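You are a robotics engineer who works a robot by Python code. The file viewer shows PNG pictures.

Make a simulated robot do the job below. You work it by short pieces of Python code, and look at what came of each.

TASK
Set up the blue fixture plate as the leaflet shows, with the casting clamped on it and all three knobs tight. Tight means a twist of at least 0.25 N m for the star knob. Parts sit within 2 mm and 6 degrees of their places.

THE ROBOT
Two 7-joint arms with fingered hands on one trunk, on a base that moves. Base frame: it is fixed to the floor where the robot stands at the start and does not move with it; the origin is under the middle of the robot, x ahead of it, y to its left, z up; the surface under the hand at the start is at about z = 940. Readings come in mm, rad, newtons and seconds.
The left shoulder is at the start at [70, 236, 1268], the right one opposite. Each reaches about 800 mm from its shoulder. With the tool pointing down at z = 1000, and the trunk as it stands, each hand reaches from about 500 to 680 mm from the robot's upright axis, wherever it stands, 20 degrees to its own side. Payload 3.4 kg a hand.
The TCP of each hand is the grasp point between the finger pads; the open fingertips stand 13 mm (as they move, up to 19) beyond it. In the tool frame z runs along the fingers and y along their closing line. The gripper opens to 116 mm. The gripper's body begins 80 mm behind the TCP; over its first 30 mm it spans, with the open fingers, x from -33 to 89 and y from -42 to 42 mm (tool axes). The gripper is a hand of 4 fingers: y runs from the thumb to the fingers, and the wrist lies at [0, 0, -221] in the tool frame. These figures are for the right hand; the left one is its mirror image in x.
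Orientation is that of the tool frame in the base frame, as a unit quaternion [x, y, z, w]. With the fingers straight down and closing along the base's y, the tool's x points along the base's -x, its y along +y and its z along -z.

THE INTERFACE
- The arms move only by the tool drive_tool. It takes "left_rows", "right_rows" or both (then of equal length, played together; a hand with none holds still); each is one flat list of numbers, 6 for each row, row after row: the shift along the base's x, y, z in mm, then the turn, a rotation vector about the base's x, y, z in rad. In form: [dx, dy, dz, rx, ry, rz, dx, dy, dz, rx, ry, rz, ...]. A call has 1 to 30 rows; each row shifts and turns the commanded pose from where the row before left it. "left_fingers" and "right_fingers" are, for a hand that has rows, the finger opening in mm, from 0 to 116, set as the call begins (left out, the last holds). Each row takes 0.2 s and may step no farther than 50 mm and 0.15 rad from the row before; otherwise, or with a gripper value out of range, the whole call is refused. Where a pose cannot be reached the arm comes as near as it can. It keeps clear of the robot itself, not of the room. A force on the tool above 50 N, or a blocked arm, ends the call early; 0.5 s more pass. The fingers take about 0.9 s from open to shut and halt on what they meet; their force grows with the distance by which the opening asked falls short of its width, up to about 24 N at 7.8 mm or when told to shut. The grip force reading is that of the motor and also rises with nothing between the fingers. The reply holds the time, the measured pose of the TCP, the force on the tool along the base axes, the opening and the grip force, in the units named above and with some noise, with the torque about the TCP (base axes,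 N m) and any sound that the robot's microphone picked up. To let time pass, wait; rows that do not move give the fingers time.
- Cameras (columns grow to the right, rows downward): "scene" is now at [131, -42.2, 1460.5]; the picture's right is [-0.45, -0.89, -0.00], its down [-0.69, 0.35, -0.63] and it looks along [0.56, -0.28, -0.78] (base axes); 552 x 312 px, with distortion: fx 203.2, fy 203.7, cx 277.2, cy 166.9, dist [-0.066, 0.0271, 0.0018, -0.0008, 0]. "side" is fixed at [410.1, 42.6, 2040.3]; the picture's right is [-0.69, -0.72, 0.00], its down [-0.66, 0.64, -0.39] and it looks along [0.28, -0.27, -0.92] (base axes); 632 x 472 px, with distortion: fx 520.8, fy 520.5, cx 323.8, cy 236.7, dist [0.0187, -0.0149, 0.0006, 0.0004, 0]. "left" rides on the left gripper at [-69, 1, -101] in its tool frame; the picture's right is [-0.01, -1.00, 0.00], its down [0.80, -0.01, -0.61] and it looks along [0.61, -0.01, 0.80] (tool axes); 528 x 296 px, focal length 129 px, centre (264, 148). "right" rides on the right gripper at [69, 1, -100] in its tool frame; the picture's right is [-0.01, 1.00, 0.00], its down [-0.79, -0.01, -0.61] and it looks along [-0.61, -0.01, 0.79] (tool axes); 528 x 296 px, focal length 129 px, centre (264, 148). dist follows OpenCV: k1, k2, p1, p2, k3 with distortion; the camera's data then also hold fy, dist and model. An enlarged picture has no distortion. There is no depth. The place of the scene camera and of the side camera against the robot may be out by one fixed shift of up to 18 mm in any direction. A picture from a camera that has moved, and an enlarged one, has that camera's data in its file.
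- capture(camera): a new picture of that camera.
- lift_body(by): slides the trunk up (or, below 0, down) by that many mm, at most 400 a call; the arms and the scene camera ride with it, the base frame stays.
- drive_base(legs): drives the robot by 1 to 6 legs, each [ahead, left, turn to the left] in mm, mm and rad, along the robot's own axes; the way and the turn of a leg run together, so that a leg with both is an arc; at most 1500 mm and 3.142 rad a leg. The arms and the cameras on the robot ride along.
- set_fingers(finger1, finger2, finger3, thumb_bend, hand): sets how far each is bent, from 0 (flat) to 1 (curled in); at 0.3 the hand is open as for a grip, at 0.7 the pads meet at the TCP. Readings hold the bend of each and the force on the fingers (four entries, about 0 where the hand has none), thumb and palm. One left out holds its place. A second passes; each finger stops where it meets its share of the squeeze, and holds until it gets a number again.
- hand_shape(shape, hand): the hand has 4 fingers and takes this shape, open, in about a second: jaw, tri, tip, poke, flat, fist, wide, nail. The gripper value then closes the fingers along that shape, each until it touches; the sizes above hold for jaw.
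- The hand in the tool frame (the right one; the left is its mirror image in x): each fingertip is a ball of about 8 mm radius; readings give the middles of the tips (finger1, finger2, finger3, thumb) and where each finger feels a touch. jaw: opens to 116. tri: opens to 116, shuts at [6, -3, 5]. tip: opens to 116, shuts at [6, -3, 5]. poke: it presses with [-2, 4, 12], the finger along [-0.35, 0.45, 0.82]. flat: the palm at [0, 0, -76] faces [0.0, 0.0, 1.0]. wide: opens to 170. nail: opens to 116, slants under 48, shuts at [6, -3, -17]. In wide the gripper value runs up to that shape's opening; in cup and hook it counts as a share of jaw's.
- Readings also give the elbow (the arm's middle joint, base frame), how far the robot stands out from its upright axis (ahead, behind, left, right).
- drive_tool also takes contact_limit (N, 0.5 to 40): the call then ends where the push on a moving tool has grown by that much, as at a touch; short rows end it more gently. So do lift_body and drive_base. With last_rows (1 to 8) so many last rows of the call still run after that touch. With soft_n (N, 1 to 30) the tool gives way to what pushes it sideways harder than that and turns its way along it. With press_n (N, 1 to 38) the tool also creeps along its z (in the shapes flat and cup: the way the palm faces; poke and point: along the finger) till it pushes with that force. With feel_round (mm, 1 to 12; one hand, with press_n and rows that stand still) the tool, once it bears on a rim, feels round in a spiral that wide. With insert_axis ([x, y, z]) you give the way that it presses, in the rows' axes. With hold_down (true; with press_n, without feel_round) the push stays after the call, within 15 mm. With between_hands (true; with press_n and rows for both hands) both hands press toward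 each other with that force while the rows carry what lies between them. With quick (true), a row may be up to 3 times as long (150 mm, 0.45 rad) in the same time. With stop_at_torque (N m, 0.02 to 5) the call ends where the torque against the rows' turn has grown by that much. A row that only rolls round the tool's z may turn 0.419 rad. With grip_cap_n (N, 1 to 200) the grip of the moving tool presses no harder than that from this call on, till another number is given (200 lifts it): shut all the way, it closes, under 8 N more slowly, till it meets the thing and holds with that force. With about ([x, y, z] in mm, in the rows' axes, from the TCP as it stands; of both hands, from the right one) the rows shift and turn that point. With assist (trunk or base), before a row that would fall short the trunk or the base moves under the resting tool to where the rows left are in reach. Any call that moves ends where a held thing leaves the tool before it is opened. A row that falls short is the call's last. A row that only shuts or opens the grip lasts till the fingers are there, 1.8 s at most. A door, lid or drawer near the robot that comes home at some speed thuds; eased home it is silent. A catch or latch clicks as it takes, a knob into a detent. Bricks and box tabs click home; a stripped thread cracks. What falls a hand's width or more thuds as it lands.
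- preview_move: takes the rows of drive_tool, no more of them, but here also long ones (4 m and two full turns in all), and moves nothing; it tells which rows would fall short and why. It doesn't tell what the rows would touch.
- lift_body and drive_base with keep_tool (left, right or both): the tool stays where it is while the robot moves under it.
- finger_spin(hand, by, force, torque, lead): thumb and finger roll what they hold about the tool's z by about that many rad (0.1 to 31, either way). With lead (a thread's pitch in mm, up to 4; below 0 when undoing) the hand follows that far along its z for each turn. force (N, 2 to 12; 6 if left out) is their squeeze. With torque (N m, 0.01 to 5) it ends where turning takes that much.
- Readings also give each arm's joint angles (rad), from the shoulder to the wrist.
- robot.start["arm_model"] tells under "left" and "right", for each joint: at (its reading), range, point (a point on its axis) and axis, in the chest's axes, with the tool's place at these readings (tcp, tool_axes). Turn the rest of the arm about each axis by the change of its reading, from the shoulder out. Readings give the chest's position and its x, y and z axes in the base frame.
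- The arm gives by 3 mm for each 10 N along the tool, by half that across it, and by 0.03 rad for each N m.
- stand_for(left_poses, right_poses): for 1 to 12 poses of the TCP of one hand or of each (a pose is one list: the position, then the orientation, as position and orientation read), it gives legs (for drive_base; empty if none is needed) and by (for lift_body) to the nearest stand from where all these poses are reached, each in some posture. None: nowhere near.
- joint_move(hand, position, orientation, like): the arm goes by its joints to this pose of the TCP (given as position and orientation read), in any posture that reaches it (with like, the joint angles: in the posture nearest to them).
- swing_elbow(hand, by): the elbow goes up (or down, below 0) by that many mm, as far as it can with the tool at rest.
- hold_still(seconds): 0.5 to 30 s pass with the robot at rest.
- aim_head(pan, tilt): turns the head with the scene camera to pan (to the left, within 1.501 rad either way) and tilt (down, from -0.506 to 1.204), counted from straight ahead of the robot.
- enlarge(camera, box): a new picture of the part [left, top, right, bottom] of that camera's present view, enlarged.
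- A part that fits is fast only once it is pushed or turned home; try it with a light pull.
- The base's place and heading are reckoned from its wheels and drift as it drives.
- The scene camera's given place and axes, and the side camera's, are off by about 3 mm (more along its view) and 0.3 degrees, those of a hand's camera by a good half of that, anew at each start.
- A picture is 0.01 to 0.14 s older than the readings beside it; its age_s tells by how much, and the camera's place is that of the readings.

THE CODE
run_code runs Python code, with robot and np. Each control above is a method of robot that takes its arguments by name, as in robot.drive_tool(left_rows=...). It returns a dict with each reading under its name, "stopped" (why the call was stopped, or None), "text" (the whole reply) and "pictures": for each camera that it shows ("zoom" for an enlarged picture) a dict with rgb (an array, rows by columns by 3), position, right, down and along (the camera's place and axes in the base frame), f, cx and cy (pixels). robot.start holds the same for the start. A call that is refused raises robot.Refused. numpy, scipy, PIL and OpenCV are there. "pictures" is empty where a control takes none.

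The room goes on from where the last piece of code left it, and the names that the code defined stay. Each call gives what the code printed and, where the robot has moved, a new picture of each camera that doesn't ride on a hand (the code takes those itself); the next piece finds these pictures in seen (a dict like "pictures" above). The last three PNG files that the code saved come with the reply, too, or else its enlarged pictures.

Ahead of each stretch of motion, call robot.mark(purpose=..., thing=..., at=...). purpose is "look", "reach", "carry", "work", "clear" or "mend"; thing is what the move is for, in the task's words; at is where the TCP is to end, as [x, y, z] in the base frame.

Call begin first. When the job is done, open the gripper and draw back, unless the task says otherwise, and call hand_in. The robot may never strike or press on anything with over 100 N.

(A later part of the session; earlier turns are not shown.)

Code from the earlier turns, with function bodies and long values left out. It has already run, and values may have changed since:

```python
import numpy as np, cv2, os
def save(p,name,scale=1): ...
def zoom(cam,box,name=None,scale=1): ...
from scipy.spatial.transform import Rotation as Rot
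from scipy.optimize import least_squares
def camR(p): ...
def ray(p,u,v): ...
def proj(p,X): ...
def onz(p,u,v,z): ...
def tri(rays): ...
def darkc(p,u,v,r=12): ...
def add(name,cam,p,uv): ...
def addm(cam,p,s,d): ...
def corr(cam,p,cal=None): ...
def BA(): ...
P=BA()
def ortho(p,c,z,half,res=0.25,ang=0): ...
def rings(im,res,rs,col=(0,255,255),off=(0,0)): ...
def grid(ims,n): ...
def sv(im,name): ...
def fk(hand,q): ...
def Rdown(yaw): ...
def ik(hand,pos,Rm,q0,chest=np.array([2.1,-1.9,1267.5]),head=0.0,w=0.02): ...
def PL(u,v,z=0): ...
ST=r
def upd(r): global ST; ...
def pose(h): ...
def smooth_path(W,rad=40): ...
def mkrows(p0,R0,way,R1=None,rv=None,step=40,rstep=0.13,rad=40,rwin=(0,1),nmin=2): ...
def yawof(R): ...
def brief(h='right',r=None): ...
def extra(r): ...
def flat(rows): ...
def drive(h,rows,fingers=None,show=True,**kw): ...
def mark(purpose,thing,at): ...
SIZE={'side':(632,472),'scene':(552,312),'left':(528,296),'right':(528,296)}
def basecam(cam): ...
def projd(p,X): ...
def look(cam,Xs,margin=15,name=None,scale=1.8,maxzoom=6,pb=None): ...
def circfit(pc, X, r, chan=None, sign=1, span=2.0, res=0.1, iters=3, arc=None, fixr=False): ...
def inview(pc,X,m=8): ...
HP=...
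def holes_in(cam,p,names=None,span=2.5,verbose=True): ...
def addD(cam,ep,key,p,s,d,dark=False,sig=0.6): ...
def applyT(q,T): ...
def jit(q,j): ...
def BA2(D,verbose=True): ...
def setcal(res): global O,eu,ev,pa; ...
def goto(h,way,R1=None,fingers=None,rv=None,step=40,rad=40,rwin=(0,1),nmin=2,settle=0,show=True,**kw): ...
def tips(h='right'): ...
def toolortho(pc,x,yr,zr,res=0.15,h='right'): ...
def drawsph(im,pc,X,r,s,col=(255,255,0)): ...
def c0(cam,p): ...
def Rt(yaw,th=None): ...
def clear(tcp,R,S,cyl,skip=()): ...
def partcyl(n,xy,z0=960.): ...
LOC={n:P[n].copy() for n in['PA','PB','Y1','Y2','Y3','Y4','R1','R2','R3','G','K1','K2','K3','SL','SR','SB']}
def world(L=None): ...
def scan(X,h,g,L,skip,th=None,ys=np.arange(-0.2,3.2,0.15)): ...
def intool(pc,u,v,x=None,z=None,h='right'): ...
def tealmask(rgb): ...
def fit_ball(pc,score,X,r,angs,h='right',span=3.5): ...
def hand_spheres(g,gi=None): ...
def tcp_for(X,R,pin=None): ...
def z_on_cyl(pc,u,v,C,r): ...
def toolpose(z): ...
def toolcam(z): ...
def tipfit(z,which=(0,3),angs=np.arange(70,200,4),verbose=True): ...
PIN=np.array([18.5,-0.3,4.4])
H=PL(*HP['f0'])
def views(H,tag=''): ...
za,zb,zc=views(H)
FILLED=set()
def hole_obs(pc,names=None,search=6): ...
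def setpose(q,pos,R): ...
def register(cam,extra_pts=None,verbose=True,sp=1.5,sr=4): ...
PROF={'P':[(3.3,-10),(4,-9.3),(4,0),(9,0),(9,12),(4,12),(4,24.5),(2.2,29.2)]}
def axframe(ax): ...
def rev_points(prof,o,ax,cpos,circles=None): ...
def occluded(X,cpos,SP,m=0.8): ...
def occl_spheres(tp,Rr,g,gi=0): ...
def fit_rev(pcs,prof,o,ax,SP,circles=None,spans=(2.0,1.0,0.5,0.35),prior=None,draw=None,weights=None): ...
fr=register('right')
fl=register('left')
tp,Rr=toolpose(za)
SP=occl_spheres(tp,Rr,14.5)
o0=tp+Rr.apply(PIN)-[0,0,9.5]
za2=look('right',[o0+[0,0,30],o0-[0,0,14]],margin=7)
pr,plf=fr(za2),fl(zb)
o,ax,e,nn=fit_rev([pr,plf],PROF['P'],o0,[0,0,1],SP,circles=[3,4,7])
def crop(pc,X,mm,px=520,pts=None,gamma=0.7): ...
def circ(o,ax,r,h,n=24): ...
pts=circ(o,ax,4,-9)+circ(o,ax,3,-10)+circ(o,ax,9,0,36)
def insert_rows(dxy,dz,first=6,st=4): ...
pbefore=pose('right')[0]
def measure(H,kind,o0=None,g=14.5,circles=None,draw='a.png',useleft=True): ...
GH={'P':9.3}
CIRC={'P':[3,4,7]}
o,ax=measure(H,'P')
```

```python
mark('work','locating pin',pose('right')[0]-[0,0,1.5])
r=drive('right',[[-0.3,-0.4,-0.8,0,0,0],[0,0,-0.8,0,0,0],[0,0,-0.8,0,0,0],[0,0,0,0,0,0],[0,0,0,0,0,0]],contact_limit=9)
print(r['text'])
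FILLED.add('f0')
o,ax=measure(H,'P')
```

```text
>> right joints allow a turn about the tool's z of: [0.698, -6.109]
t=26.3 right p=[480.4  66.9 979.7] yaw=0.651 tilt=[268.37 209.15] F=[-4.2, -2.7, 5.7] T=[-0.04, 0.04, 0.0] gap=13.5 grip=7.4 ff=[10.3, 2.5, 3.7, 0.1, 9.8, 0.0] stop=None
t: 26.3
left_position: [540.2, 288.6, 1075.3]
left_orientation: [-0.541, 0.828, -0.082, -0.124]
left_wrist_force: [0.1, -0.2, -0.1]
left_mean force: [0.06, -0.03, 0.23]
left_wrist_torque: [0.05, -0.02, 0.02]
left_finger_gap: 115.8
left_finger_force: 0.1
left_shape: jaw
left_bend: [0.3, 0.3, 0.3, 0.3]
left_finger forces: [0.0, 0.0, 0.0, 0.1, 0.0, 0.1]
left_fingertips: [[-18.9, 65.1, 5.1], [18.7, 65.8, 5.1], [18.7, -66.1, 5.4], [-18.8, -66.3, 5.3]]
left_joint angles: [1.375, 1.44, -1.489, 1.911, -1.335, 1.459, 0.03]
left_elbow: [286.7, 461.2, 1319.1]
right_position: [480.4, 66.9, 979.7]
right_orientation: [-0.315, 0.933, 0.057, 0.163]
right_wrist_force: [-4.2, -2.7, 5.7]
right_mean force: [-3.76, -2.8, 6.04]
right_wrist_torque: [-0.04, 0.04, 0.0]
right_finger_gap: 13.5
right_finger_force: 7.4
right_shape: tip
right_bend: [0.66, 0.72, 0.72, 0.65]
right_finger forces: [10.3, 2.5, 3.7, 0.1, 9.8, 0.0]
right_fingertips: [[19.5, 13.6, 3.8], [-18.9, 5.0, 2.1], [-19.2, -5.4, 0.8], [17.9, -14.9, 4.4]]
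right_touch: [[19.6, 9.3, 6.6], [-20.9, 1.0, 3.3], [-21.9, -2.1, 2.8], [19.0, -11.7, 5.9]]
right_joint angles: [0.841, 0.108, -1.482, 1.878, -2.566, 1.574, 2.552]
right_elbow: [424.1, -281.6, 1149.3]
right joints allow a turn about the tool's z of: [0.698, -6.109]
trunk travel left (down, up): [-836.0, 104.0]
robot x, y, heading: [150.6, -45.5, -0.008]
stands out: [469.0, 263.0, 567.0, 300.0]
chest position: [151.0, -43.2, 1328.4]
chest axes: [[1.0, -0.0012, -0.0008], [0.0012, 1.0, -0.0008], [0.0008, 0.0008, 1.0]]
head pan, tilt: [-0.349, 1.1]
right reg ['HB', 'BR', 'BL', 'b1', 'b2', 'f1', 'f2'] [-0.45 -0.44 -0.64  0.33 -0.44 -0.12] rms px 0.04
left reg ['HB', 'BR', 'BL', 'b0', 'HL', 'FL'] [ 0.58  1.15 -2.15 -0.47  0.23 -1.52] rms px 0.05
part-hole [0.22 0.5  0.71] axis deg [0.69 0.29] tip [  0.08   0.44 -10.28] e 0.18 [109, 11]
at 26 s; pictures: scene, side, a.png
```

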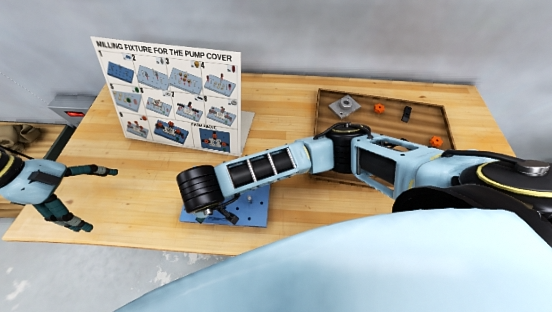

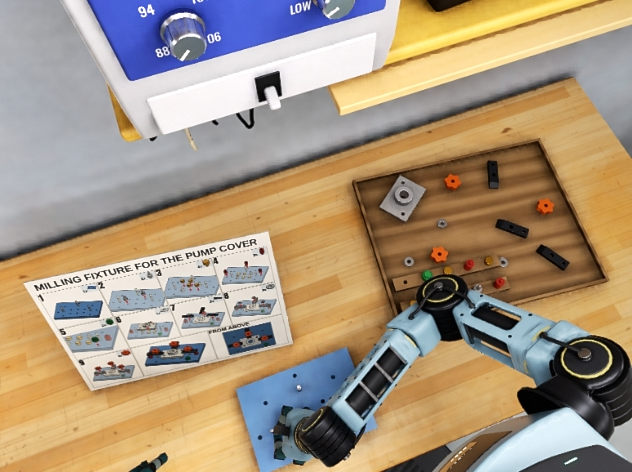

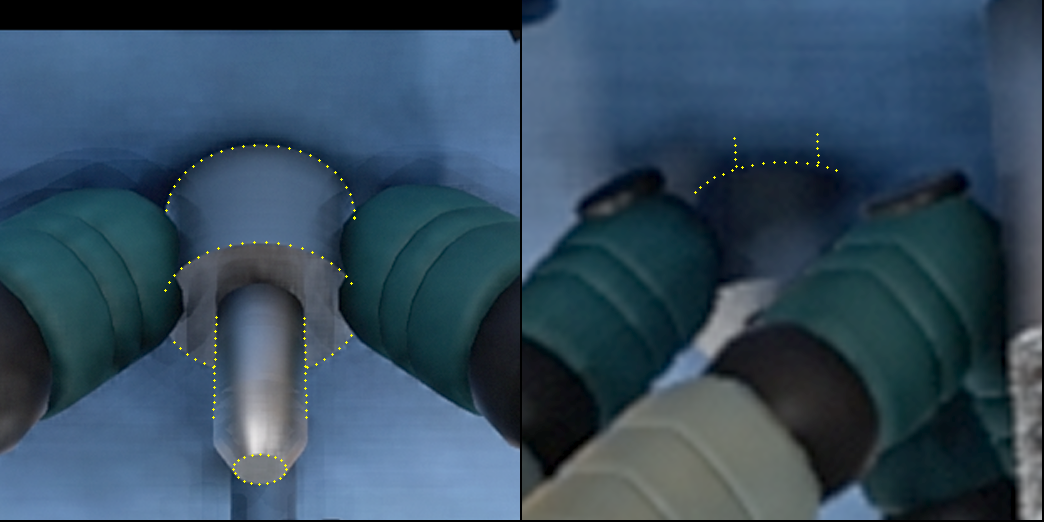

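```python
def partcyl(n,xy):
    k=n[0]; x,y=xy[:2]; z0=960. if y>-150 else 958.
    if k=='Y': return {n:(x,y,9,z0+12)}
    if k=='P': return {n:(x,y,9,z0+12),n+':t':(x,y,4,z0+29.3)}
    if k=='R': return {n:(x,y,9,z0+24),n+':t':(x,y,3,z0+31.5)}
    if k=='G': return {n:(x,y,11,z0+15),n+':t':(x,y,7,z0+21)}
    if k=='K': return {n:(x,y,19,965)}
    if k=='S': return {n:(x,y,4,1011)}
def hand_spheres(g,gi=None):
    S=[]
    for sx,gg in((18.5,g),(-19.3,g if gi is None else gi)):
        for sy in(1,-1):
            a=np.array([sx,sy*(gg/2+8),4.6]);k=np.array([sx,sy*(42+0.15*gg),-41.]);b=np.array([sx,sy*30,-80.])
            for t in np.linspace(0,1,12): S.append(np.r_[a+(k-a)*t,8+2.0*t])
            S.append(np.r_[k,12])
            for t in np.linspace(0,1,7)[1:]: S.append(np.r_[k+(b-k)*t,11.5])
    S+= [np.r_[72,0,-104,24],np.r_[0,0,-110,40]]
    return np.array(S)
def occl_spheres(tp,Rr,g,gi=0):
    S=hand_spheres(g,gi)[:-2].copy(); S[:,:3]=tp+Rr.apply(S[:,:3])
    st=[np.r_[P[n][:2],z,4.3] for n in('SL','SR','SB') for z in np.arange(962,1011,3)]
    return np.vstack([S,st])
def pathclear(rows,g,skip=(),held=None,gi=None,start=None):
    p,R=start or pose('right'); S=hand_spheres(g,gi); W={k:v for k,v in world().items() if not k.startswith('wall') or int(k[6:])%2==0}
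    if held is not None: S=np.vstack([S,held])
    best=(1e9,None,None)
    for i,row in enumerate(rows):
        for t in(0.5,1):
            c=clear(p+row[:3]*t,Rot.from_rotvec(row[3:]*t)*R,S,W,skip)
            if c[0]<best[0]: best=(round(c[0],1),c[1],i)
        p=p+row[:3]; R=Rot.from_rotvec(row[3:])*R
    return best
def pinch(): p,R=pose('right'); return p+R.apply(PIN)
def arcrows(X1,R1,ztop,rad=26,step=40,rwin=(0.12,0.85),pin=None,via=None):
    pin=PIN if pin is None else pin
    p0,R0=pose('right'); X0=p0+R0.apply(pin)
    way=[np.r_[X0[:2],ztop]]+list(via or [])+[np.r_[X1[:2],ztop],X1]
    rows=mkrows(X0,R0,way,R1,step=step,rad=rad,rwin=rwin)
    out=[];X=X0;R=R0;p=p0
    for row in rows:
        X=X+row[:3]; R=Rot.from_rotvec(row[3:])*R; p2=X-R.apply(pin); out.append(np.r_[p2-p,row[3:]]); p=p2
    return np.array(out)
LOC['PA']=PL(*HP['f0'])
for n in('PB','Y1','Y2','Y3','Y4','R1','R2','R3','G','K1'): LOC[n]=P[n].copy()
R2_=Rt(0.95); X=np.r_[P['PB'][:2],967.3]
rows=arcrows(X+[0,0,22],R2_,1045); print(len(rows),pathclear(rows,25,skip=('PA','PB')))
mark('clear','locating pin',pose('right')[0]+[0,0,30])
drive('right',[[0,0,0.6,0,0,0]],fingers=25)
rows=arcrows(X+[0,0,22],R2_,1045)
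mark('reach','locating pin',tcp_for(X,R2_))
drive('right',np.vstack([rows,np.zeros((1,6))]))
fl=register('left'); zb=look('left',[H+[0,0,10]]); zs=look('scene',[H+[0,0,10]]); fs=register('scene')
o,ax,e,nn=fit_rev([fl(zb),fs(zs)],PROF['P'][2:],H,[0,0,1],np.array([[0,0,0,1.]]),circles=[1,2,5],draw='a.png'); print(o-H,ax,e,nn)
z=look('right',[X,X+[0,0,25]],name='b.png',scale=2); pc=corr('right',z)
print(circfit(pc,np.r_[X[:2],970],9,sign=0,span=2),X)
```

```text
17 (np.float64(9.5), 'SL', 0)
  >> right joints allow a turn about the tool's z of: [0.698, -6.283]
t=29.1 right p=[481.8  67.9 979.5] yaw=0.656 tilt=[273.35 205.14] F=[-4.0, -3.0, -0.2] T=[0.07, -0.06, -0.05] gap=21.7 grip=0.0 ff=[9.6, 6.1, 6.8, 0.0, 8.5, 0.0] stop=None
  >> right hand out of reach, approached as far as the arm can: row 7 (row 7: joint 4 at its end (1 is at the shoulder); short by 8.0 mm and 0.0 rad)
  >> right joints allow a turn about the tool's z of: [1.222, -6.283]
t=31.2 right p=[ 462.4 -100.5 1056.6] yaw=0.767 tilt=[250.62 236.91] F=[0.6, 0.2, 0.9] T=[0.02, 0.01, 0.01] gap=24.9 grip=0.0 ff=[0.0, 0.0, 0.1, 0.1, 0.0, 0.0] stop=None
left reg ['HB', 'BR', 'BL', 'b0', 'f2', 'HL', 'FL', 'FR'] [ 0.3   0.79 -2.01 -0.71 -0.08 -1.43] rms px 0.05
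scene reg ['HB', 'BL', 'b0', 'b1', 'b2', 'HR', 'f1', 'f2', 'HL', 'FL', 'FR'] [-0.35 -0.89  0.44 -0.08  0.1   1.33] rms px 0.14
[ 0.12 -0.38 -0.03] [-0.  0.  1.] 0.10220934481486095 [150, 148]
code17:29: RuntimeWarning: invalid value encountered in divide
  k=gr.argmax(1); st=gr.max(1); E=c+D*rs[k][:,None]; w=np.clip(st/np.percentile(st,60),0,1)
Traceback (most recent call last):
  File "code38", line 56, in <module>
    print(circfit(pc,np.r_[X[:2],970],9,sign=0,span=2),X)
          ~~~~~~~^^^^^^^^^^^^^^^^^^^^^^^^^^^^^^^^^^^^^
  File "code17", line 31, in circfit
    s=least_squares(f,[c[0],c[1],rr],loss='cauchy',f_scale=0.15); c=s.x[:2]; rr=r if fixr else s.x[2]
ValueError: Residuals are not finite in the initial point.
at 31 s; pictures: scene, side, a.png, b.png
```

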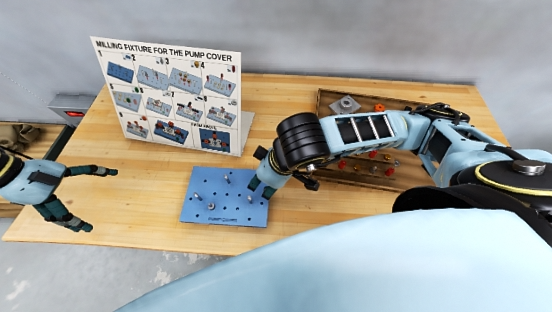

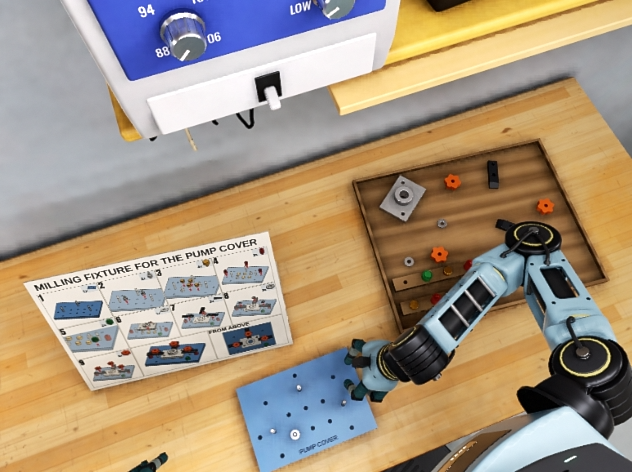

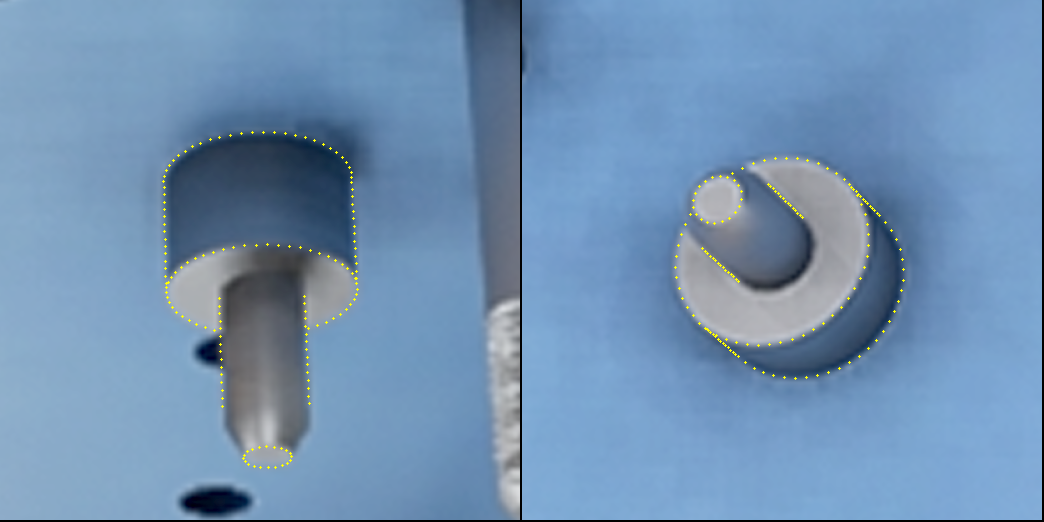

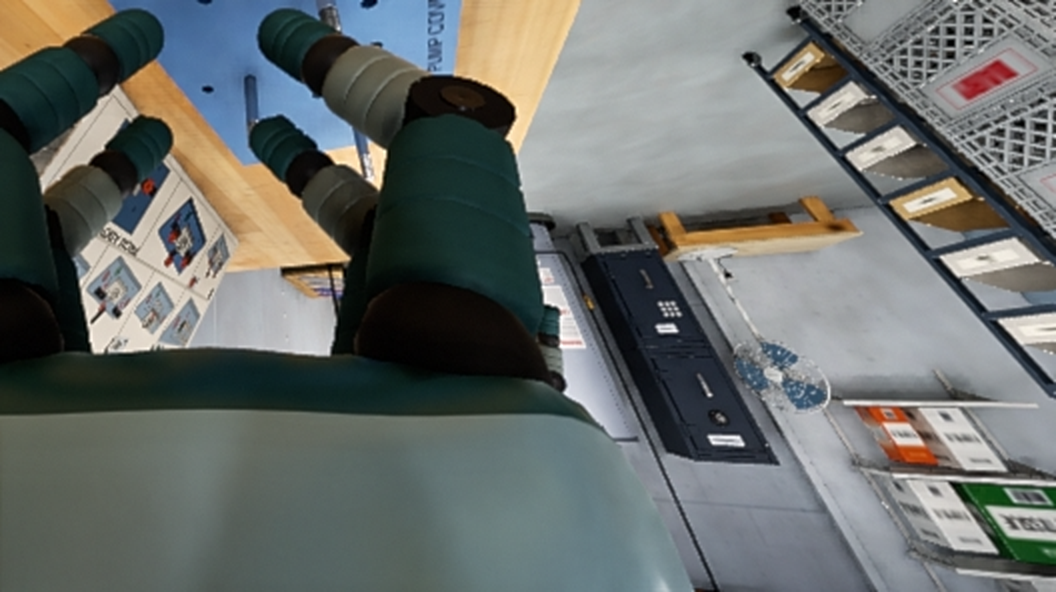

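```python
q=np.array(ST['right_joint angles']); pt,Rm,js=fk('right',q); print(q,np.linalg.norm(js[5]-js[1]),js[1]+ST['chest position'])
SH=js[1]+np.array(ST['chest position'])
def wristd(rows,start=None):
    p,R=start or pose('right'); d=[]
    for row in rows:
        p=p+row[:3]; R=Rot.from_rotvec(row[3:])*R; d.append(np.linalg.norm(p+R.apply([0,0,-221])-SH))
    return np.array(d)
print(wristd(np.zeros((1,6))))
def pvok(rows,h='right'):
    t=robot.preview_move(**{h+'_rows':flat(rows[:30])})['text']
    ok='every row is in reach' in t
    if not ok: print(t)
    return ok
def arcrows(X1,R1,ztop,rad=26,step=40,rwin=(0.12,0.85),pin=None,dmin=255,ztop1=None):
    pin=PIN if pin is None else pin
    p0,R0=pose('right'); X0=p0+R0.apply(pin); X1=np.array(X1,float)
    A=np.r_[X0[:2],max(ztop,X0[2])]; B=np.r_[X1[:2],max(ztop if ztop1 is None else ztop1,X1[2])]
    nrm=np.cross(B-A,[0,0,1.]); nrm/=np.linalg.norm(nrm)+1e-9; nrm*=np.sign(nrm@((A+B)/2-SH))
    for bow in range(0,130,10):
        mid=[A+(B-A)*t+nrm*bow*4*t*(1-t) for t in np.linspace(0,1,7)[1:-1]] if bow else []
        way=([A] if A[2]>X0[2]+1 else [])+mid+([B] if B[2]>X1[2]+1 else [])+[X1]
        rows=mkrows(X0,R0,way,R1,step=step,rad=rad,rwin=rwin)
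        out=[];X=X0;R=R0;p=p0
        for row in rows:
            X=X+row[:3]; R=Rot.from_rotvec(row[3:])*R; p2=X-R.apply(pin); out.append(np.r_[p2-p,row[3:]]); p=p2
        out=np.array(out); d=wristd(out)
        if d[1:].min()>=min(dmin,d[0],d[-1])-1: break
    print('arc rows',len(out),'bow',bow,'wrist d',d.min().round(),d.max().round())
    return out
rows=arcrows(X+[0,0,22],R2_,1045,ztop1=1025); print(pathclear(rows,25,skip=('PB',)),pvok(rows))
```

```text
[ 0.81  0.75 -1.22  2.52 -2.32  1.63  2.35] 233.60865673917223 [ 219.2 -277.8 1330.2]
[235.08]
arc rows 12 bow 60 wrist d 234.0 281.0
(np.float64(17.6), 'R1', 11) True
at 31 s; pictures: scene, side
```

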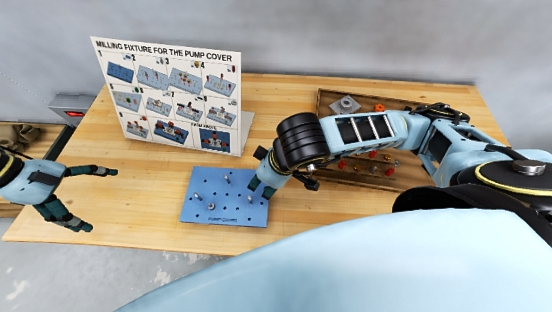

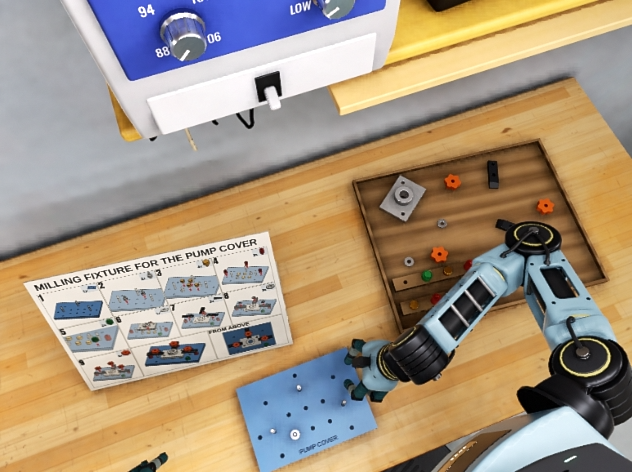

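```python
drive('right',np.vstack([rows,np.zeros((1,6))]))
TOPC={'P':(9,970),'Y':(8.7,970),'R':(9,982),'G':(7,978.7)}
def hover_measure(n,name='b.png'):
    r_,zt_=TOPC[n[0]]; C=np.r_[LOC[n][:2],zt_]
    z=look('right',[C,C+[0,0,22]],name=name,scale=1.5); pc=corr('right',z)
    Y,rr,e,st=circfit(pc,C,r_,sign=0,span=2.2)
    tp,Rr=toolpose(z); Xp=tp+Rr.apply(PIN)
    print('part',Y,'off map',(Y-C)[:2],'r %.2f e %.3f'%(rr,e),'pinch',Xp)
    return Y,Xp,Rr
Y,Xp,Rr=hover_measure('PB')
```

```text
>> right joints allow a turn about the tool's z of: [2.269, -3.665]
t=34.3 right p=[ 423.4 -413.   997.4] yaw=0.946 tilt=[195.65 275.04] F=[0.3, 0.3, -0.2] T=[0.03, 0.0, 0.02] gap=24.9 grip=0.0 ff=[0.0, 0.0, 0.0, 0.1, 0.1, 0.1] stop=None
part [ 412.72 -424.75  970.  ] off map [-0.9   0.93] r 9.16 e 0.007 pinch [ 412.82 -427.34  987.5 ]
at 34 s; pictures: scene, side, b.png
```

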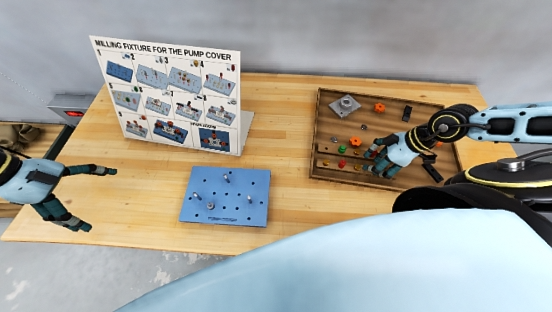

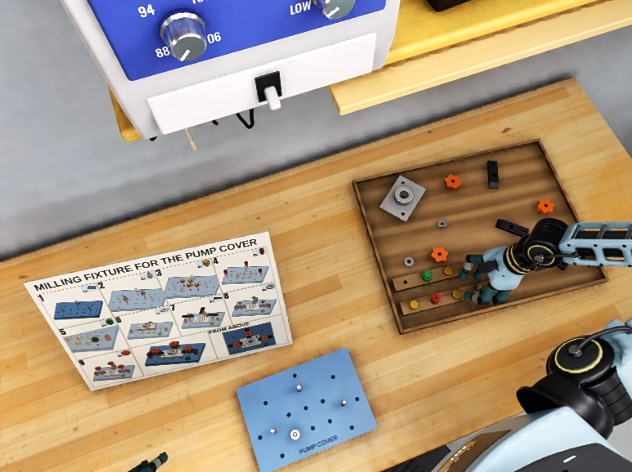

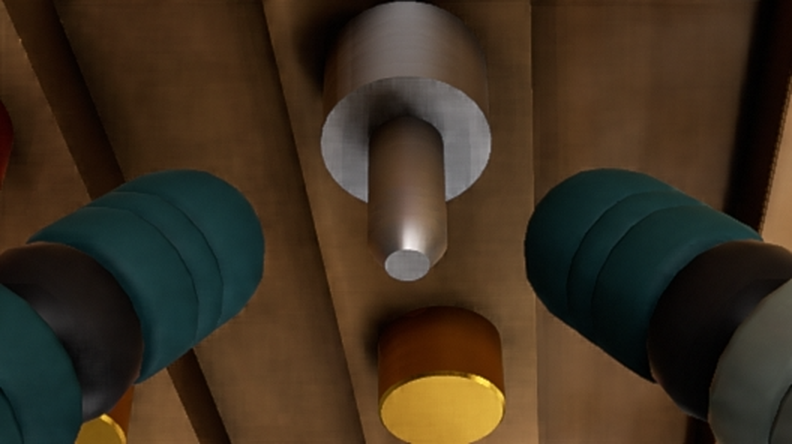

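```python
RT={'P':9.04}
def hover_measure(n,name='b.png',w=0.6,below=2.6):
    r_,zt_=TOPC[n[0]]; C=np.r_[LOC[n][:2],zt_]
    z=look('right',[C-[0,0,6],C+[0,0,22]],name=name,scale=1.5); pc=corr('right',z)
    Y,rr,e,st=circfit(pc,C,r_,sign=0,span=2.2)
    tp,Rr=toolpose(z); Xp=tp+Rr.apply(PIN)
    s=1+w*(RT[n[0]]/rr-1) if n[0] in RT else 1
    Y2=pc['position']+(Y-pc['position'])*s
    d=Y2-[0,0,below]-Xp
    print('part',Y,'off map',(Y-C)[:2],'r %.2f e %.3f'%(rr,e),'pinch(cam)',Xp,'pinch(read)',pinch(),'delta',d)
    return d
def descend(d,R1=None,fingers=None):
    p,R=pose('right'); X0=pinch(); R1=R1 or R
    hi=X0+d*[1,1,0.45]
    return goto('right',[tcp_for(hi,R1),tcp_for(X0+d,R1)],R1,step=8,rad=6,settle=1,fingers=fingers)
d=hover_measure('PB'); descend(d)
d=hover_measure('PB','a.png')
```

```text
part [ 412.71 -424.74  970.  ] off map [-0.9   0.93] r 9.15 e 0.011 pinch(cam) [ 412.82 -427.34  987.5 ] pinch(read) [ 414.32 -426.09  987.01] delta [ -0.47   2.09 -19.38]
  >> right joints allow a turn about the tool's z of: [4.538, -3.84]
t=35.7 right p=[ 422.1 -412.2  977.6] yaw=0.946 tilt=[193.96 274.23] F=[0.0, 0.3, -0.1] T=[-0.02, -0.03, 0.02] gap=24.9 grip=0.0 ff=[0.0, 0.0, 0.0, 0.1, 0.0, 0.0] stop=None
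part [ 414.2  -423.98  970.  ] off map [0.58 1.69] r 9.05 e 0.008 pinch(cam) [ 414.17 -424.59  967.14] pinch(read) [ 413.   -425.3   967.24] delta [0.01 0.58 0.29]
at 36 s; pictures: scene, side, b.png, a.png
```

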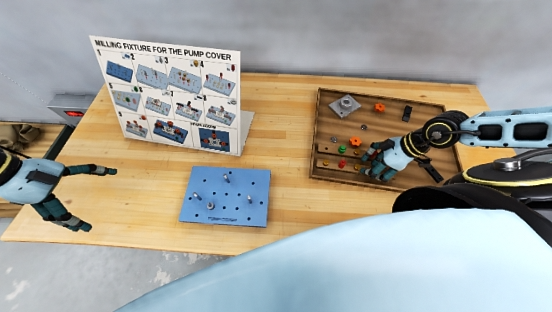

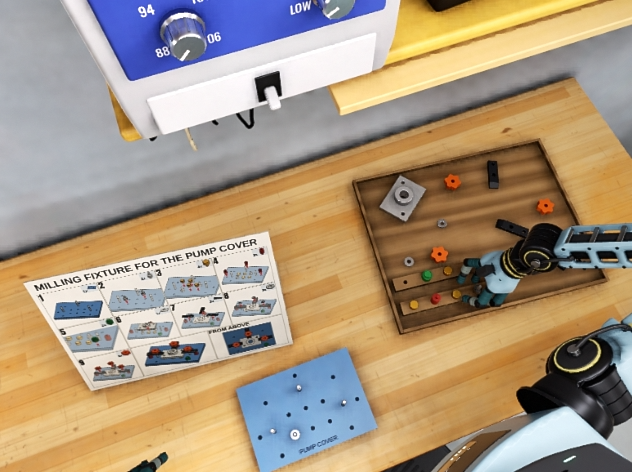

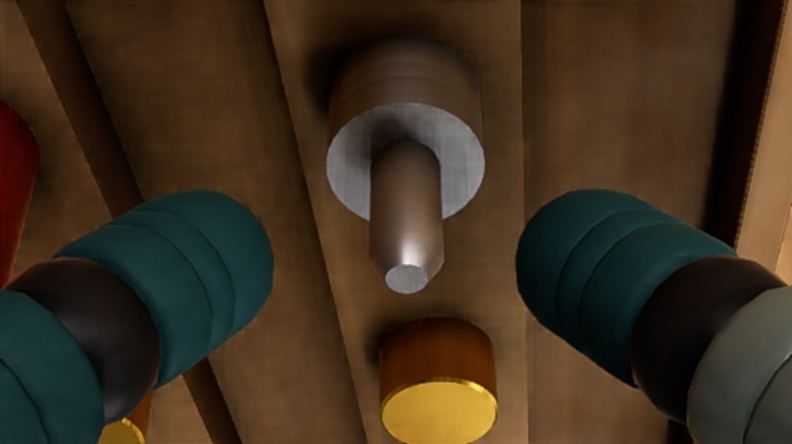

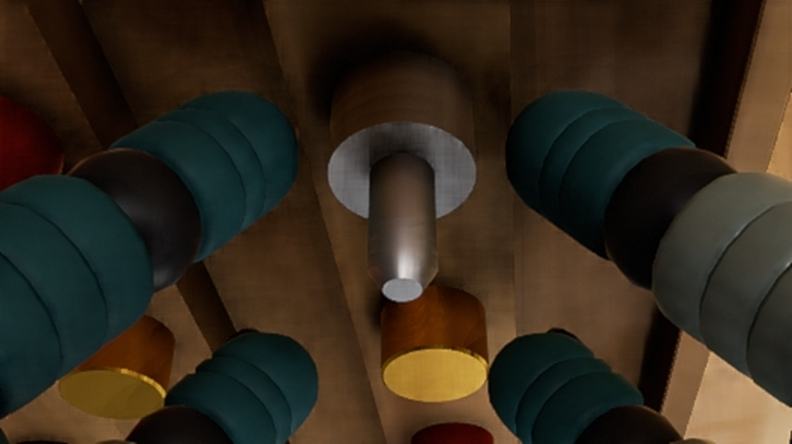

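```python
def scan2(X,h,L,skip,ys,g=25,gis=(0,8,16,25),th=None,z0=None):
    W=world(L); W={k:v for k,v in W.items() if np.hypot(v[0]-X[0],v[1]-X[1])<170}
    z0=(960. if X[1]>-150 else 958.) if z0 is None else z0
    S=np.vstack([hand_spheres(g,gi) for gi in gis]); out=[]
    for y in ys:
        R=Rt(y,th); out.append(clear(np.r_[X[:2],z0+h]-R.apply(PIN),R,S,W,skip)[0])
    return np.array(out)
H=PL(*HP['b2']); ys=np.arange(0.1,1.0,0.05); print(np.c_[ys,scan2(H,9.4,LOC,('PB',),ys)].T)
R3_=Rt(0.45)
mark('carry','locating pin',tcp_for(H+[0,0,9.4],R3_))
def grip(w=11):
    drive('right',np.zeros((1,6)),fingers=w)
def held_spheres(R,kind,gh):
    dn=R.inv().apply([0,0,-1.]); return np.array([np.r_[PIN+dn*(gh+7),4],np.r_[PIN+dn*(gh-7),9]])
def carry(n,H,R1,hover=21,ztop=1045,z0top=1022):
    gh=GH[n[0]]; p,R=pose('right'); X0=pinch()
    lift=np.array([[0,0,2,0,0,0],[0,0,5,0,0,0],[0,0,9,0,0,0]],float)
    sv_=ST['right_position']; ST['right_position']=list(p+[0,0,16])
    rows=arcrows(H+[0,0,gh+hover],R1,z0top,ztop1=ztop); ST['right_position']=sv_
    rows=np.vstack([lift,rows,np.zeros((1,6))])
    c=pathclear(rows,18,skip=(n,),held=held_spheres(R,n[0],gh),gi=0); ok=pvok(rows); print('clear',c,ok)
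    return rows,c[0],ok
grip()
rows,c,ok=carry('PB',H,R3_)
if ok and c>1.5:
    drive('right',rows); o,ax=measure(H,'P')
```

```text
[[ 0.1   0.15  0.2   0.25  0.3   0.35  0.4   0.45  0.5   0.55  0.6   0.65  0.7   0.75  0.8   0.85  0.9   0.95]
 [ 2.31  2.94  3.36  3.9   4.72  5.76  5.02  4.17  3.57  3.26  2.6   1.97  1.21  0.24 -0.69 -1.21 -1.27 -1.46]]
  >> right joints allow a turn about the tool's z of: [4.538, -3.84]
t=36.9 right p=[ 422.2 -412.   977.3] yaw=0.946 tilt=[193.96 274.23] F=[-0.1, 0.1, 0.4] T=[0.0, 0.02, -0.01] gap=13.9 grip=7.9 ff=[7.3, 0.0, 0.1, 0.0, 7.3, 0.0] stop=None
arc rows 15 bow 70 wrist d 256.0 330.0
clear (np.float64(3.0), 'Y4', 0) True
  >> right joints allow a turn about the tool's z of: [0.524, -6.283]
t=41.8 right p=[ 492.3  -16.6 1001.5] yaw=0.453 tilt=[308.01 145.68] F=[0.9, -0.4, -0.9] T=[0.01, 0.02, 0.01] gap=13.9 grip=9.0 ff=[7.6, 0.0, 0.0, 0.0, 7.6, 0.1] stop=None
right reg ['HB', 'BR', 'BL', 'f1', 'b2', 'f2', 'FL'] [-1.03  0.19 -0.07  0.99 -1.78 -1.61] rms px 0.04
left reg ['HB', 'BL', 'b0', 'f2', 'HL', 'BR', 'FL'] [ 0.63  1.06 -2.39 -0.97  0.66 -1.5 ] rms px 0.05
part-hole [-1.11  0.62 22.94] axis deg [-0.45 -1.29] tip [-1.02  0.87 11.95] e 0.23 [114, 81]
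at 42 s; pictures: scene, side, a.png
```

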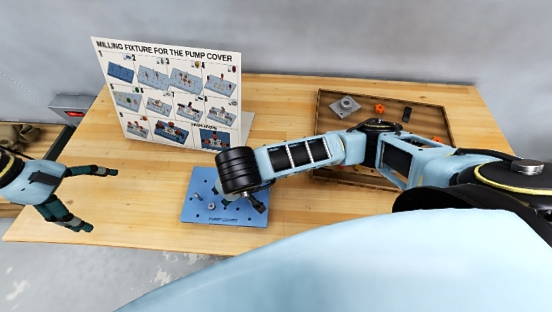

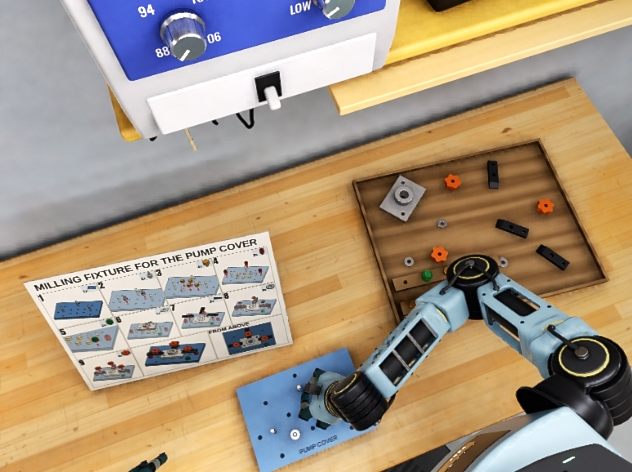

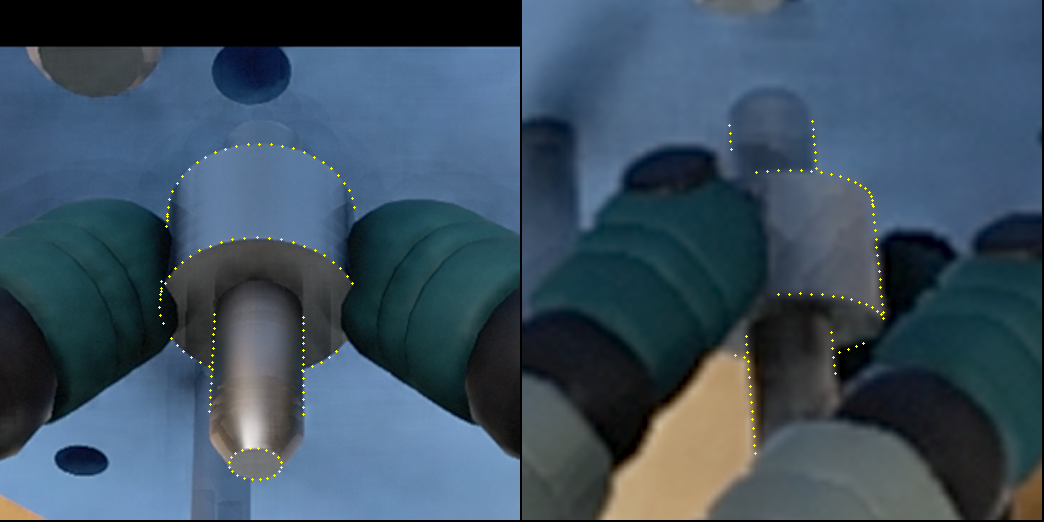

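```python
def insert(o,ax,H,extra=2.0,lim=7):
    dxy=-(o-6*ax-H)[:2]; pb=pose('right')[0]
    r=drive('right',insert_rows(dxy,(o-H)[2]+extra),contact_limit=lim)
    print('moved',pose('right')[0]-pb); return r
insert(o,ax,H); FILLED.add('b2')
o,ax=measure(H,'P')
```

```text
>> right joints allow a turn about the tool's z of: [0.524, -6.283]
t=43.6 right p=[493.8 -17.8 979.5] yaw=0.453 tilt=[308.01 145.68] F=[0.7, -0.3, 6.0] T=[-0.14, 0.07, -0.01] gap=13.9 grip=9.6 ff=[9.1, 0.1, 0.1, 0.0, 12.5, 0.0] stop=None
moved [  1.5  -1.2 -22. ]
right reg ['HB', 'BR', 'f1', 'f2', 'FL', 'HR'] [-0.82 -0.47  0.75  3.74  0.15 -0.53] rms px 0.05
left reg ['HB', 'BL', 'b0', 'f2', 'HL', 'FL', 'FR'] [ 0.69  1.21 -2.07 -0.44  0.99 -1.49] rms px 0.05
part-hole [ 0.47 -0.28  1.94] axis deg [ 1.38 -0.15] tip [ 0.2  -0.25 -9.05] e 0.22 [91, 55]
at 44 s; pictures: scene, side, a.png
```

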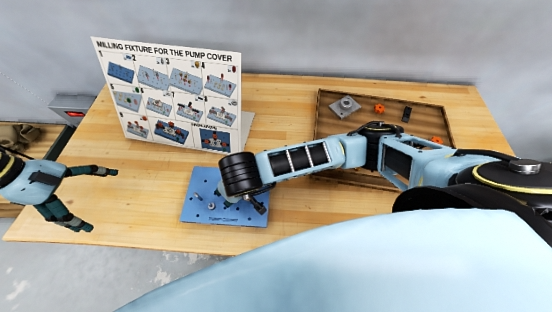

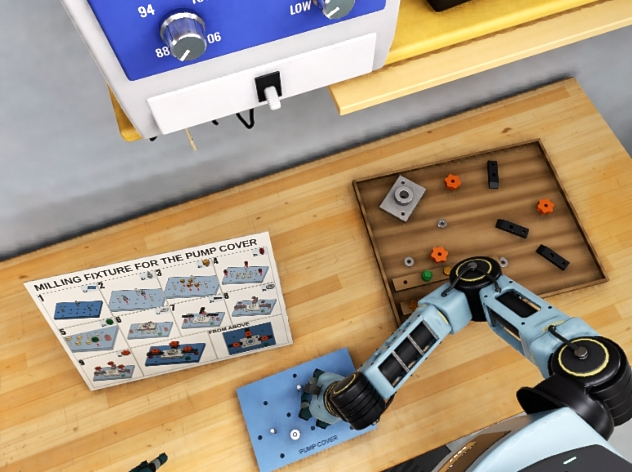

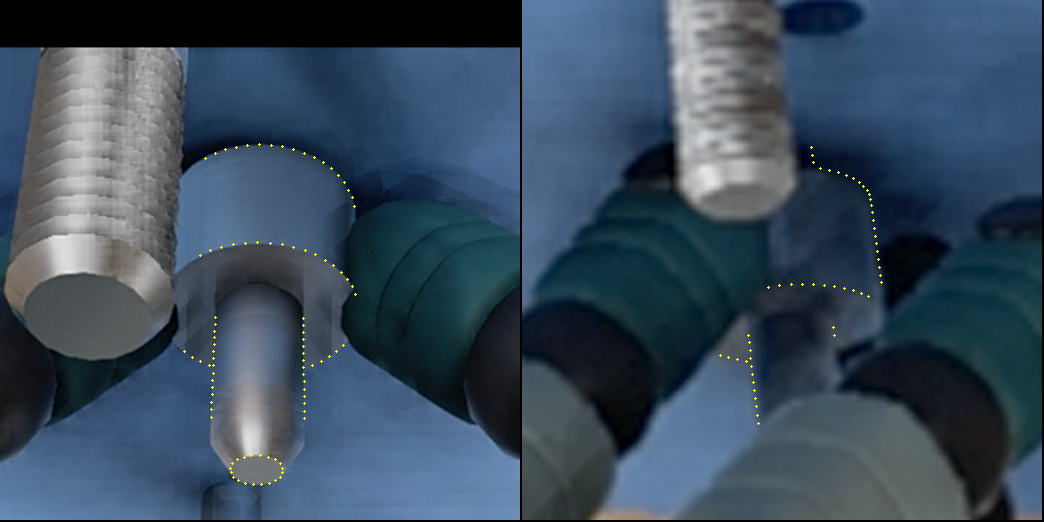

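```python
import itertools
LOC['PB']=PL(*HP['b2'])
ysF=np.arange(0.05,2.9,0.05)
def bestyaws(c,k=4):
    idx=[i for i in range(len(c)) if (i==0 or c[i]>=c[i-1]) and (i==len(c)-1 or c[i]>c[i+1])]
    idx=sorted(idx,key=lambda i:-c[i])[:k]; return ' '.join('%.2f:%.1f'%(ysF[i],c[i]) for i in sorted(idx))
for th in(20,27):
    print('tilt',th)
    for n in('Y1','Y2','Y3','Y4'):
        L={k:v for k,v in LOC.items() if k[0]!='Y' or k==n}
        print(' pick',n,'alone',bestyaws(scan2(LOC[n],9.6,L,(n,),ysF,th=np.radians(th))),' | all',bestyaws(scan2(LOC[n],9.6,LOC,(n,),ysF,th=np.radians(th))))
    for hn in('b0','b1','f1','f2'):
        L=dict(LOC); 
        a=bestyaws(scan2(PL(*HP[hn]),10,L,(),ysF,g=22,gis=(0,11,22),th=np.radians(th)))
        for k,h2 in enumerate(('b0','b1','f1','f2')):
            if h2!=hn: L['Yx%d'%k]=PL(*HP[h2])
        print(' place',hn,'alone',a,' | all',bestyaws(scan2(PL(*HP[hn]),10,L,(),ysF,g=22,gis=(0,11,22),th=np.radians(th))))
```

```text
tilt 20
 pick Y1 alone 0.05:3.8 0.90:-3.1 2.00:3.5 2.75:2.8  | all 0.05:3.8 0.90:-3.1 2.00:3.5 2.75:2.8
 pick Y2 alone 0.05:1.6 1.05:-2.5 1.95:-2.4 2.55:2.6  | all 0.05:1.6 1.05:-2.5 1.95:-2.4 2.55:2.6
 pick Y3 alone 1.05:12.6 1.75:12.3 2.85:5.9  | all 1.05:12.6 1.75:12.3 2.85:5.9
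 pick Y4 alone 0.05:1.3 1.05:-2.5 2.30:8.5  | all 0.05:1.3 1.05:-2.5 2.30:8.5
 place b0 alone 0.25:3.3 1.40:-7.1 1.65:-2.5 2.80:-5.4  | all 0.25:3.3 1.40:-7.1 1.65:-2.5 2.80:-5.4
 place b1 alone 0.05:-11.1 0.95:2.9 1.95:4.9 2.85:-1.8  | all 0.05:-11.1 0.90:0.9 1.95:3.0 2.85:-2.0
 place f1 alone 0.10:3.3 1.15:-4.2 1.55:-9.7 2.25:4.0  | all 0.15:1.8 1.15:-4.2 1.55:-9.7 2.20:1.4
 place f2 alone 0.05:-10.9 0.25:-8.0 0.90:4.0 2.15:14.0  | all 0.05:-10.9 0.25:-8.0 0.95:2.7 2.15:5.8
tilt 27
 pick Y1 alone 0.15:3.4 0.70:-1.0 1.95:3.2 2.70:2.7  | all 0.15:3.4 0.70:-1.0 1.95:3.2 2.70:2.7
 pick Y2 alone 0.05:3.3 1.05:-0.5 1.95:-0.2 2.50:4.2  | all 0.05:3.3 1.05:-0.5 1.95:-0.2 2.50:4.2
 pick Y3 alone 0.55:15.7 0.90:14.6 1.45:16.6 2.85:7.2  | all 0.55:15.7 0.90:14.6 1.45:16.6 2.85:7.2
 pick Y4 alone 0.05:3.0 1.05:-0.4 2.30:10.0  | all 0.05:3.0 1.05:-0.4 2.30:10.0
 place b0 alone 0.20:2.5 1.65:-1.3 2.30:-9.1 2.85:-6.7  | all 0.20:2.0 1.65:-1.3 2.30:-9.1 2.85:-6.7
 place b1 alone 0.10:-10.4 1.05:1.7 1.95:2.1 2.85:-1.7  | all 0.10:-10.4 1.10:0.3 1.95:2.1 2.80:-2.2
 place f1 alone 0.05:3.5 0.85:-9.2 1.15:-3.9 2.25:3.9  | all 0.15:1.1 1.15:-3.9 2.15:1.2 2.75:-2.7
 place f2 alone 0.05:-9.7 0.30:-6.4 1.00:2.9 2.15:11.3  | all 0.05:-9.7 0.30:-6.4 1.00:2.9 2.05:7.5
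at 44 s; pictures: none, as the robot has not moved
```

```python
for gi in(25,45,70,116):
    print('idle',gi)
    for n in('Y1','Y2','Y4'):
        print(' pick',n,bestyaws(scan2(LOC[n],9.6,LOC,(n,),ysF,gis=(gi,))))
    for hn in('b0','b1','f1','f2'):
        L=dict(LOC); 
        a=bestyaws(scan2(PL(*HP[hn]),11,L,(),ysF,g=22,gis=(gi,)))
        for k,h2 in enumerate(('b0','b1','f1','f2')):
            if h2!=hn: L['Yx%d'%k]=PL(*HP[h2])
        print(' place',hn,'alone',a,' | all',bestyaws(scan2(PL(*HP[hn]),11,L,(),ysF,g=22,gis=(gi,))))
```

```text
idle 25
 pick Y1 0.05:3.8 0.80:-2.1 2.00:3.5 2.75:2.8
 pick Y2 0.05:1.6 1.05:6.7 1.95:-2.4 2.45:4.8
 pick Y4 0.05:1.3 1.05:6.7 2.30:8.5
 place b0 alone 0.25:3.3 1.10:-11.0 1.60:5.6 2.85:-3.3  | all 0.25:3.3 1.10:-11.0 1.60:5.6 2.85:-3.3
 place b1 alone 0.05:-7.5 0.95:2.9 1.95:5.4 2.85:-1.5  | all 0.05:-7.5 0.90:1.6 1.95:3.8 2.85:-1.7
 place f1 alone 0.10:3.5 1.15:8.3 2.25:4.2  | all 0.15:2.0 1.00:3.0 2.20:2.0
 place f2 alone 0.05:-9.5 0.25:-9.0 0.90:4.2 2.20:14.5  | all 0.05:-9.5 0.25:-9.0 0.90:4.0 2.10:6.1
idle 45
 pick Y1 0.05:-1.2 0.65:-0.2 2.15:1.2 2.75:2.8
 pick Y2 0.05:-4.5 1.20:9.4 1.75:-9.7 2.35:6.6
 pick Y4 0.05:-4.9 1.15:11.2 1.70:-9.7 2.35:7.2
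 place b0 alone 0.30:3.4 1.55:5.2 2.20:-2.8 2.85:-2.5  | all 0.30:3.4 1.55:5.2 2.20:-2.8 2.85:-2.5
 place b1 alone 0.15:-0.8 0.90:3.2 1.95:5.4 2.85:-4.3  | all 0.15:-0.8 0.85:2.0 2.00:3.7 2.85:-4.3
 place f1 alone 0.05:3.4 1.20:15.1 2.25:3.9  | all 0.15:2.0 0.80:4.6 1.60:3.3 2.20:2.0
 place f2 alone 0.05:0.1 0.90:4.2 2.20:14.5  | all 0.05:0.1 0.90:3.8 2.15:5.5
idle 70
 pick Y1 0.50:2.1 2.20:0.4 2.65:1.1 2.85:0.8
 pick Y2 0.05:-6.5 0.60:6.2 1.20:9.6 2.40:5.9
 pick Y4 0.05:-6.8 0.75:8.3 1.40:9.5 2.40:6.0
 place b0 alone 0.30:5.0 1.60:5.9 2.20:9.7 2.85:1.4  | all 0.30:5.0 1.60:5.9 2.00:5.5 2.85:-1.5
 place b1 alone 0.40:6.3 1.25:-6.6 1.95:5.4 2.75:-4.8  | all 0.40:6.3 1.25:-6.6 1.95:5.4 2.75:-4.8
 place f1 alone 0.45:9.1 1.25:17.1 1.80:7.4 2.05:6.9  | all 0.35:6.0 0.65:6.6 1.85:7.3
 place f2 alone 0.05:0.1 0.90:4.2 1.90:6.5 2.35:9.0  | all 0.05:0.1 0.90:4.2 1.90:6.5 2.20:5.0
idle 116
 pick Y1 0.20:7.7 1.05:-3.8 2.00:4.7 2.70:2.1
 pick Y2 0.25:13.9 1.20:9.6 1.90:12.5 2.30:8.8
 pick Y4 0.30:11.6 0.85:11.7 1.75:17.0 2.25:8.9
 place b0 alone 0.30:5.0 2.35:19.6  | all 0.30:5.0 1.80:10.0 2.85:-1.5
 place b1 alone 0.10:-2.3 0.65:10.2 1.95:5.4 2.75:-3.9  | all 0.10:-2.3 0.60:5.3 1.95:5.4 2.75:-3.9
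 place f1 alone 0.35:8.6 1.25:17.1 1.60:14.3 2.30:3.3  | all 0.40:7.4 0.95:3.4 1.70:5.1 2.25:1.3
 place f2 alone 0.90:4.2 1.15:-1.0 1.95:8.1 2.50:3.7  | all 0.90:4.2 1.15:-1.0 1.95:7.3 2.45:0.9
at 44 s; pictures: none, as the robot has not moved
```

```python
p,R=pose('right'); W=world()
for gi in(0,10,25,40,55,70,90,116): print(gi,clear(p,R,hand_spheres(24,gi),W,('PB',)))
ysF=np.arange(0.1,1.6,0.05)
for gi in(70,80,90,100):
    print('idle',gi)
    for n in('Y1','Y2','Y3','Y4'):
        print(' pick',n,bestyaws(scan2(LOC[n],9.6,LOC,(n,),ysF,gis=(gi,))))
    for hn in('b0','b1','f1','f2'):
        L=dict(LOC); 
        a=bestyaws(scan2(PL(*HP[hn]),11,L,(),ysF,g=22,gis=(gi,)))
        for k,h2 in enumerate(('b0','b1','f1','f2')):
            if h2!=hn: L['Yx%d'%k]=PL(*HP[h2])
        print(' place',hn,'alone',a,' | all',bestyaws(scan2(PL(*HP[hn]),11,L,(),ysF,g=22,gis=(gi,))))
```

```text
0 (np.float64(3.735004901348164), 'SB')
10 (np.float64(5.920444709886674), 'SB')
25 (np.float64(10.917657474030946), 'SB')
40 (np.float64(17.013689964425648), 'SB')
55 (np.float64(23.649233966026877), 'SB')
70 (np.float64(20.662731011024906), 'PA:t')
90 (np.float64(12.34484381996569), 'PA')
116 (np.float64(2.485928691365176), 'PA:t')
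idle 70
 pick Y1 0.10:-5.7 0.50:2.1 1.55:-1.3
 pick Y2 0.10:-7.9 0.60:6.2 1.20:9.6
 pick Y3 0.45:13.9 1.00:12.4 1.55:13.0
 pick Y4 0.10:-8.1 0.75:8.3 1.40:9.5
 place b0 alone 0.30:5.0 1.55:5.6  | all 0.30:5.0 1.55:5.6
 place b1 alone 0.40:6.3 1.25:-6.6 1.55:-9.0  | all 0.40:6.3 1.25:-6.6 1.55:-9.0
 place f1 alone 0.45:9.1 1.25:17.1  | all 0.35:6.0 0.65:6.6 1.55:3.1
 place f2 alone 0.10:-1.7 0.90:4.2 1.55:-2.9  | all 0.10:-1.7 0.90:4.2 1.55:-2.9
idle 80
 pick Y1 0.40:3.0 1.05:-3.8 1.55:-1.3
 pick Y2 0.10:-4.8 0.55:7.2 1.20:9.0
 pick Y3 0.45:15.1 1.55:14.0
 pick Y4 0.80:8.1 1.50:10.2
 place b0 alone 0.30:5.0 1.55:5.6  | all 0.30:5.0 1.55:5.6
 place b1 alone 0.30:3.5 0.65:6.1 1.15:-4.2 1.55:-9.0  | all 0.30:3.5 0.65:4.5 1.15:-4.2 1.55:-9.0
 place f1 alone 0.35:8.6 1.25:17.1  | all 0.40:7.4 0.75:6.4 1.55:3.1
 place f2 alone 0.10:-1.7 0.90:4.2 1.55:-2.9  | all 0.10:-1.7 0.90:4.2 1.55:-2.9
idle 90
 pick Y1 0.35:4.9 1.10:-3.9 1.55:-1.3
 pick Y2 0.45:9.1 1.20:8.5
 pick Y3 0.50:15.9 1.05:12.6 1.55:15.0
 pick Y4 0.30:3.0 0.80:8.5 1.55:9.5
 place b0 alone 0.30:5.0 1.55:5.6  | all 0.30:5.0 1.55:5.6
 place b1 alone 0.25:1.3 0.70:5.9 1.10:-1.7 1.55:-9.0  | all 0.25:1.3 0.65:4.5 1.10:-1.7 1.55:-9.0
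 place f1 alone 0.35:8.3 1.25:17.1  | all 0.35:6.3 0.85:4.9 1.55:3.1
 place f2 alone 0.10:-2.8 0.90:4.2 1.55:-2.9  | all 0.10:-2.8 0.90:4.2 1.55:-2.9
idle 100
 pick Y1 0.25:6.8 1.10:-3.9 1.55:-1.3
 pick Y2 0.40:10.6 1.20:8.7
 pick Y3 0.50:16.8 1.00:12.8 1.55:16.1
 pick Y4 0.25:6.8 0.80:8.9 1.55:6.7
 place b0 alone 0.30:5.0 1.55:5.6  | all 0.30:5.0 1.55:5.6
 place b1 alone 0.20:-0.4 0.70:6.8 1.00:1.2 1.55:-9.0  | all 0.20:-0.4 0.65:4.5 1.00:1.1 1.55:-9.0
 place f1 alone 0.35:8.6 1.25:17.1 1.55:13.8  | all 0.35:6.3 0.90:4.2 1.55:3.1
 place f2 alone 0.10:-7.4 0.20:-6.4 0.90:4.2 1.55:-2.9  | all 0.10:-7.4 0.20:-6.4 0.90:4.2 1.55:-2.9
at 44 s; pictures: none, as the robot has not moved
```

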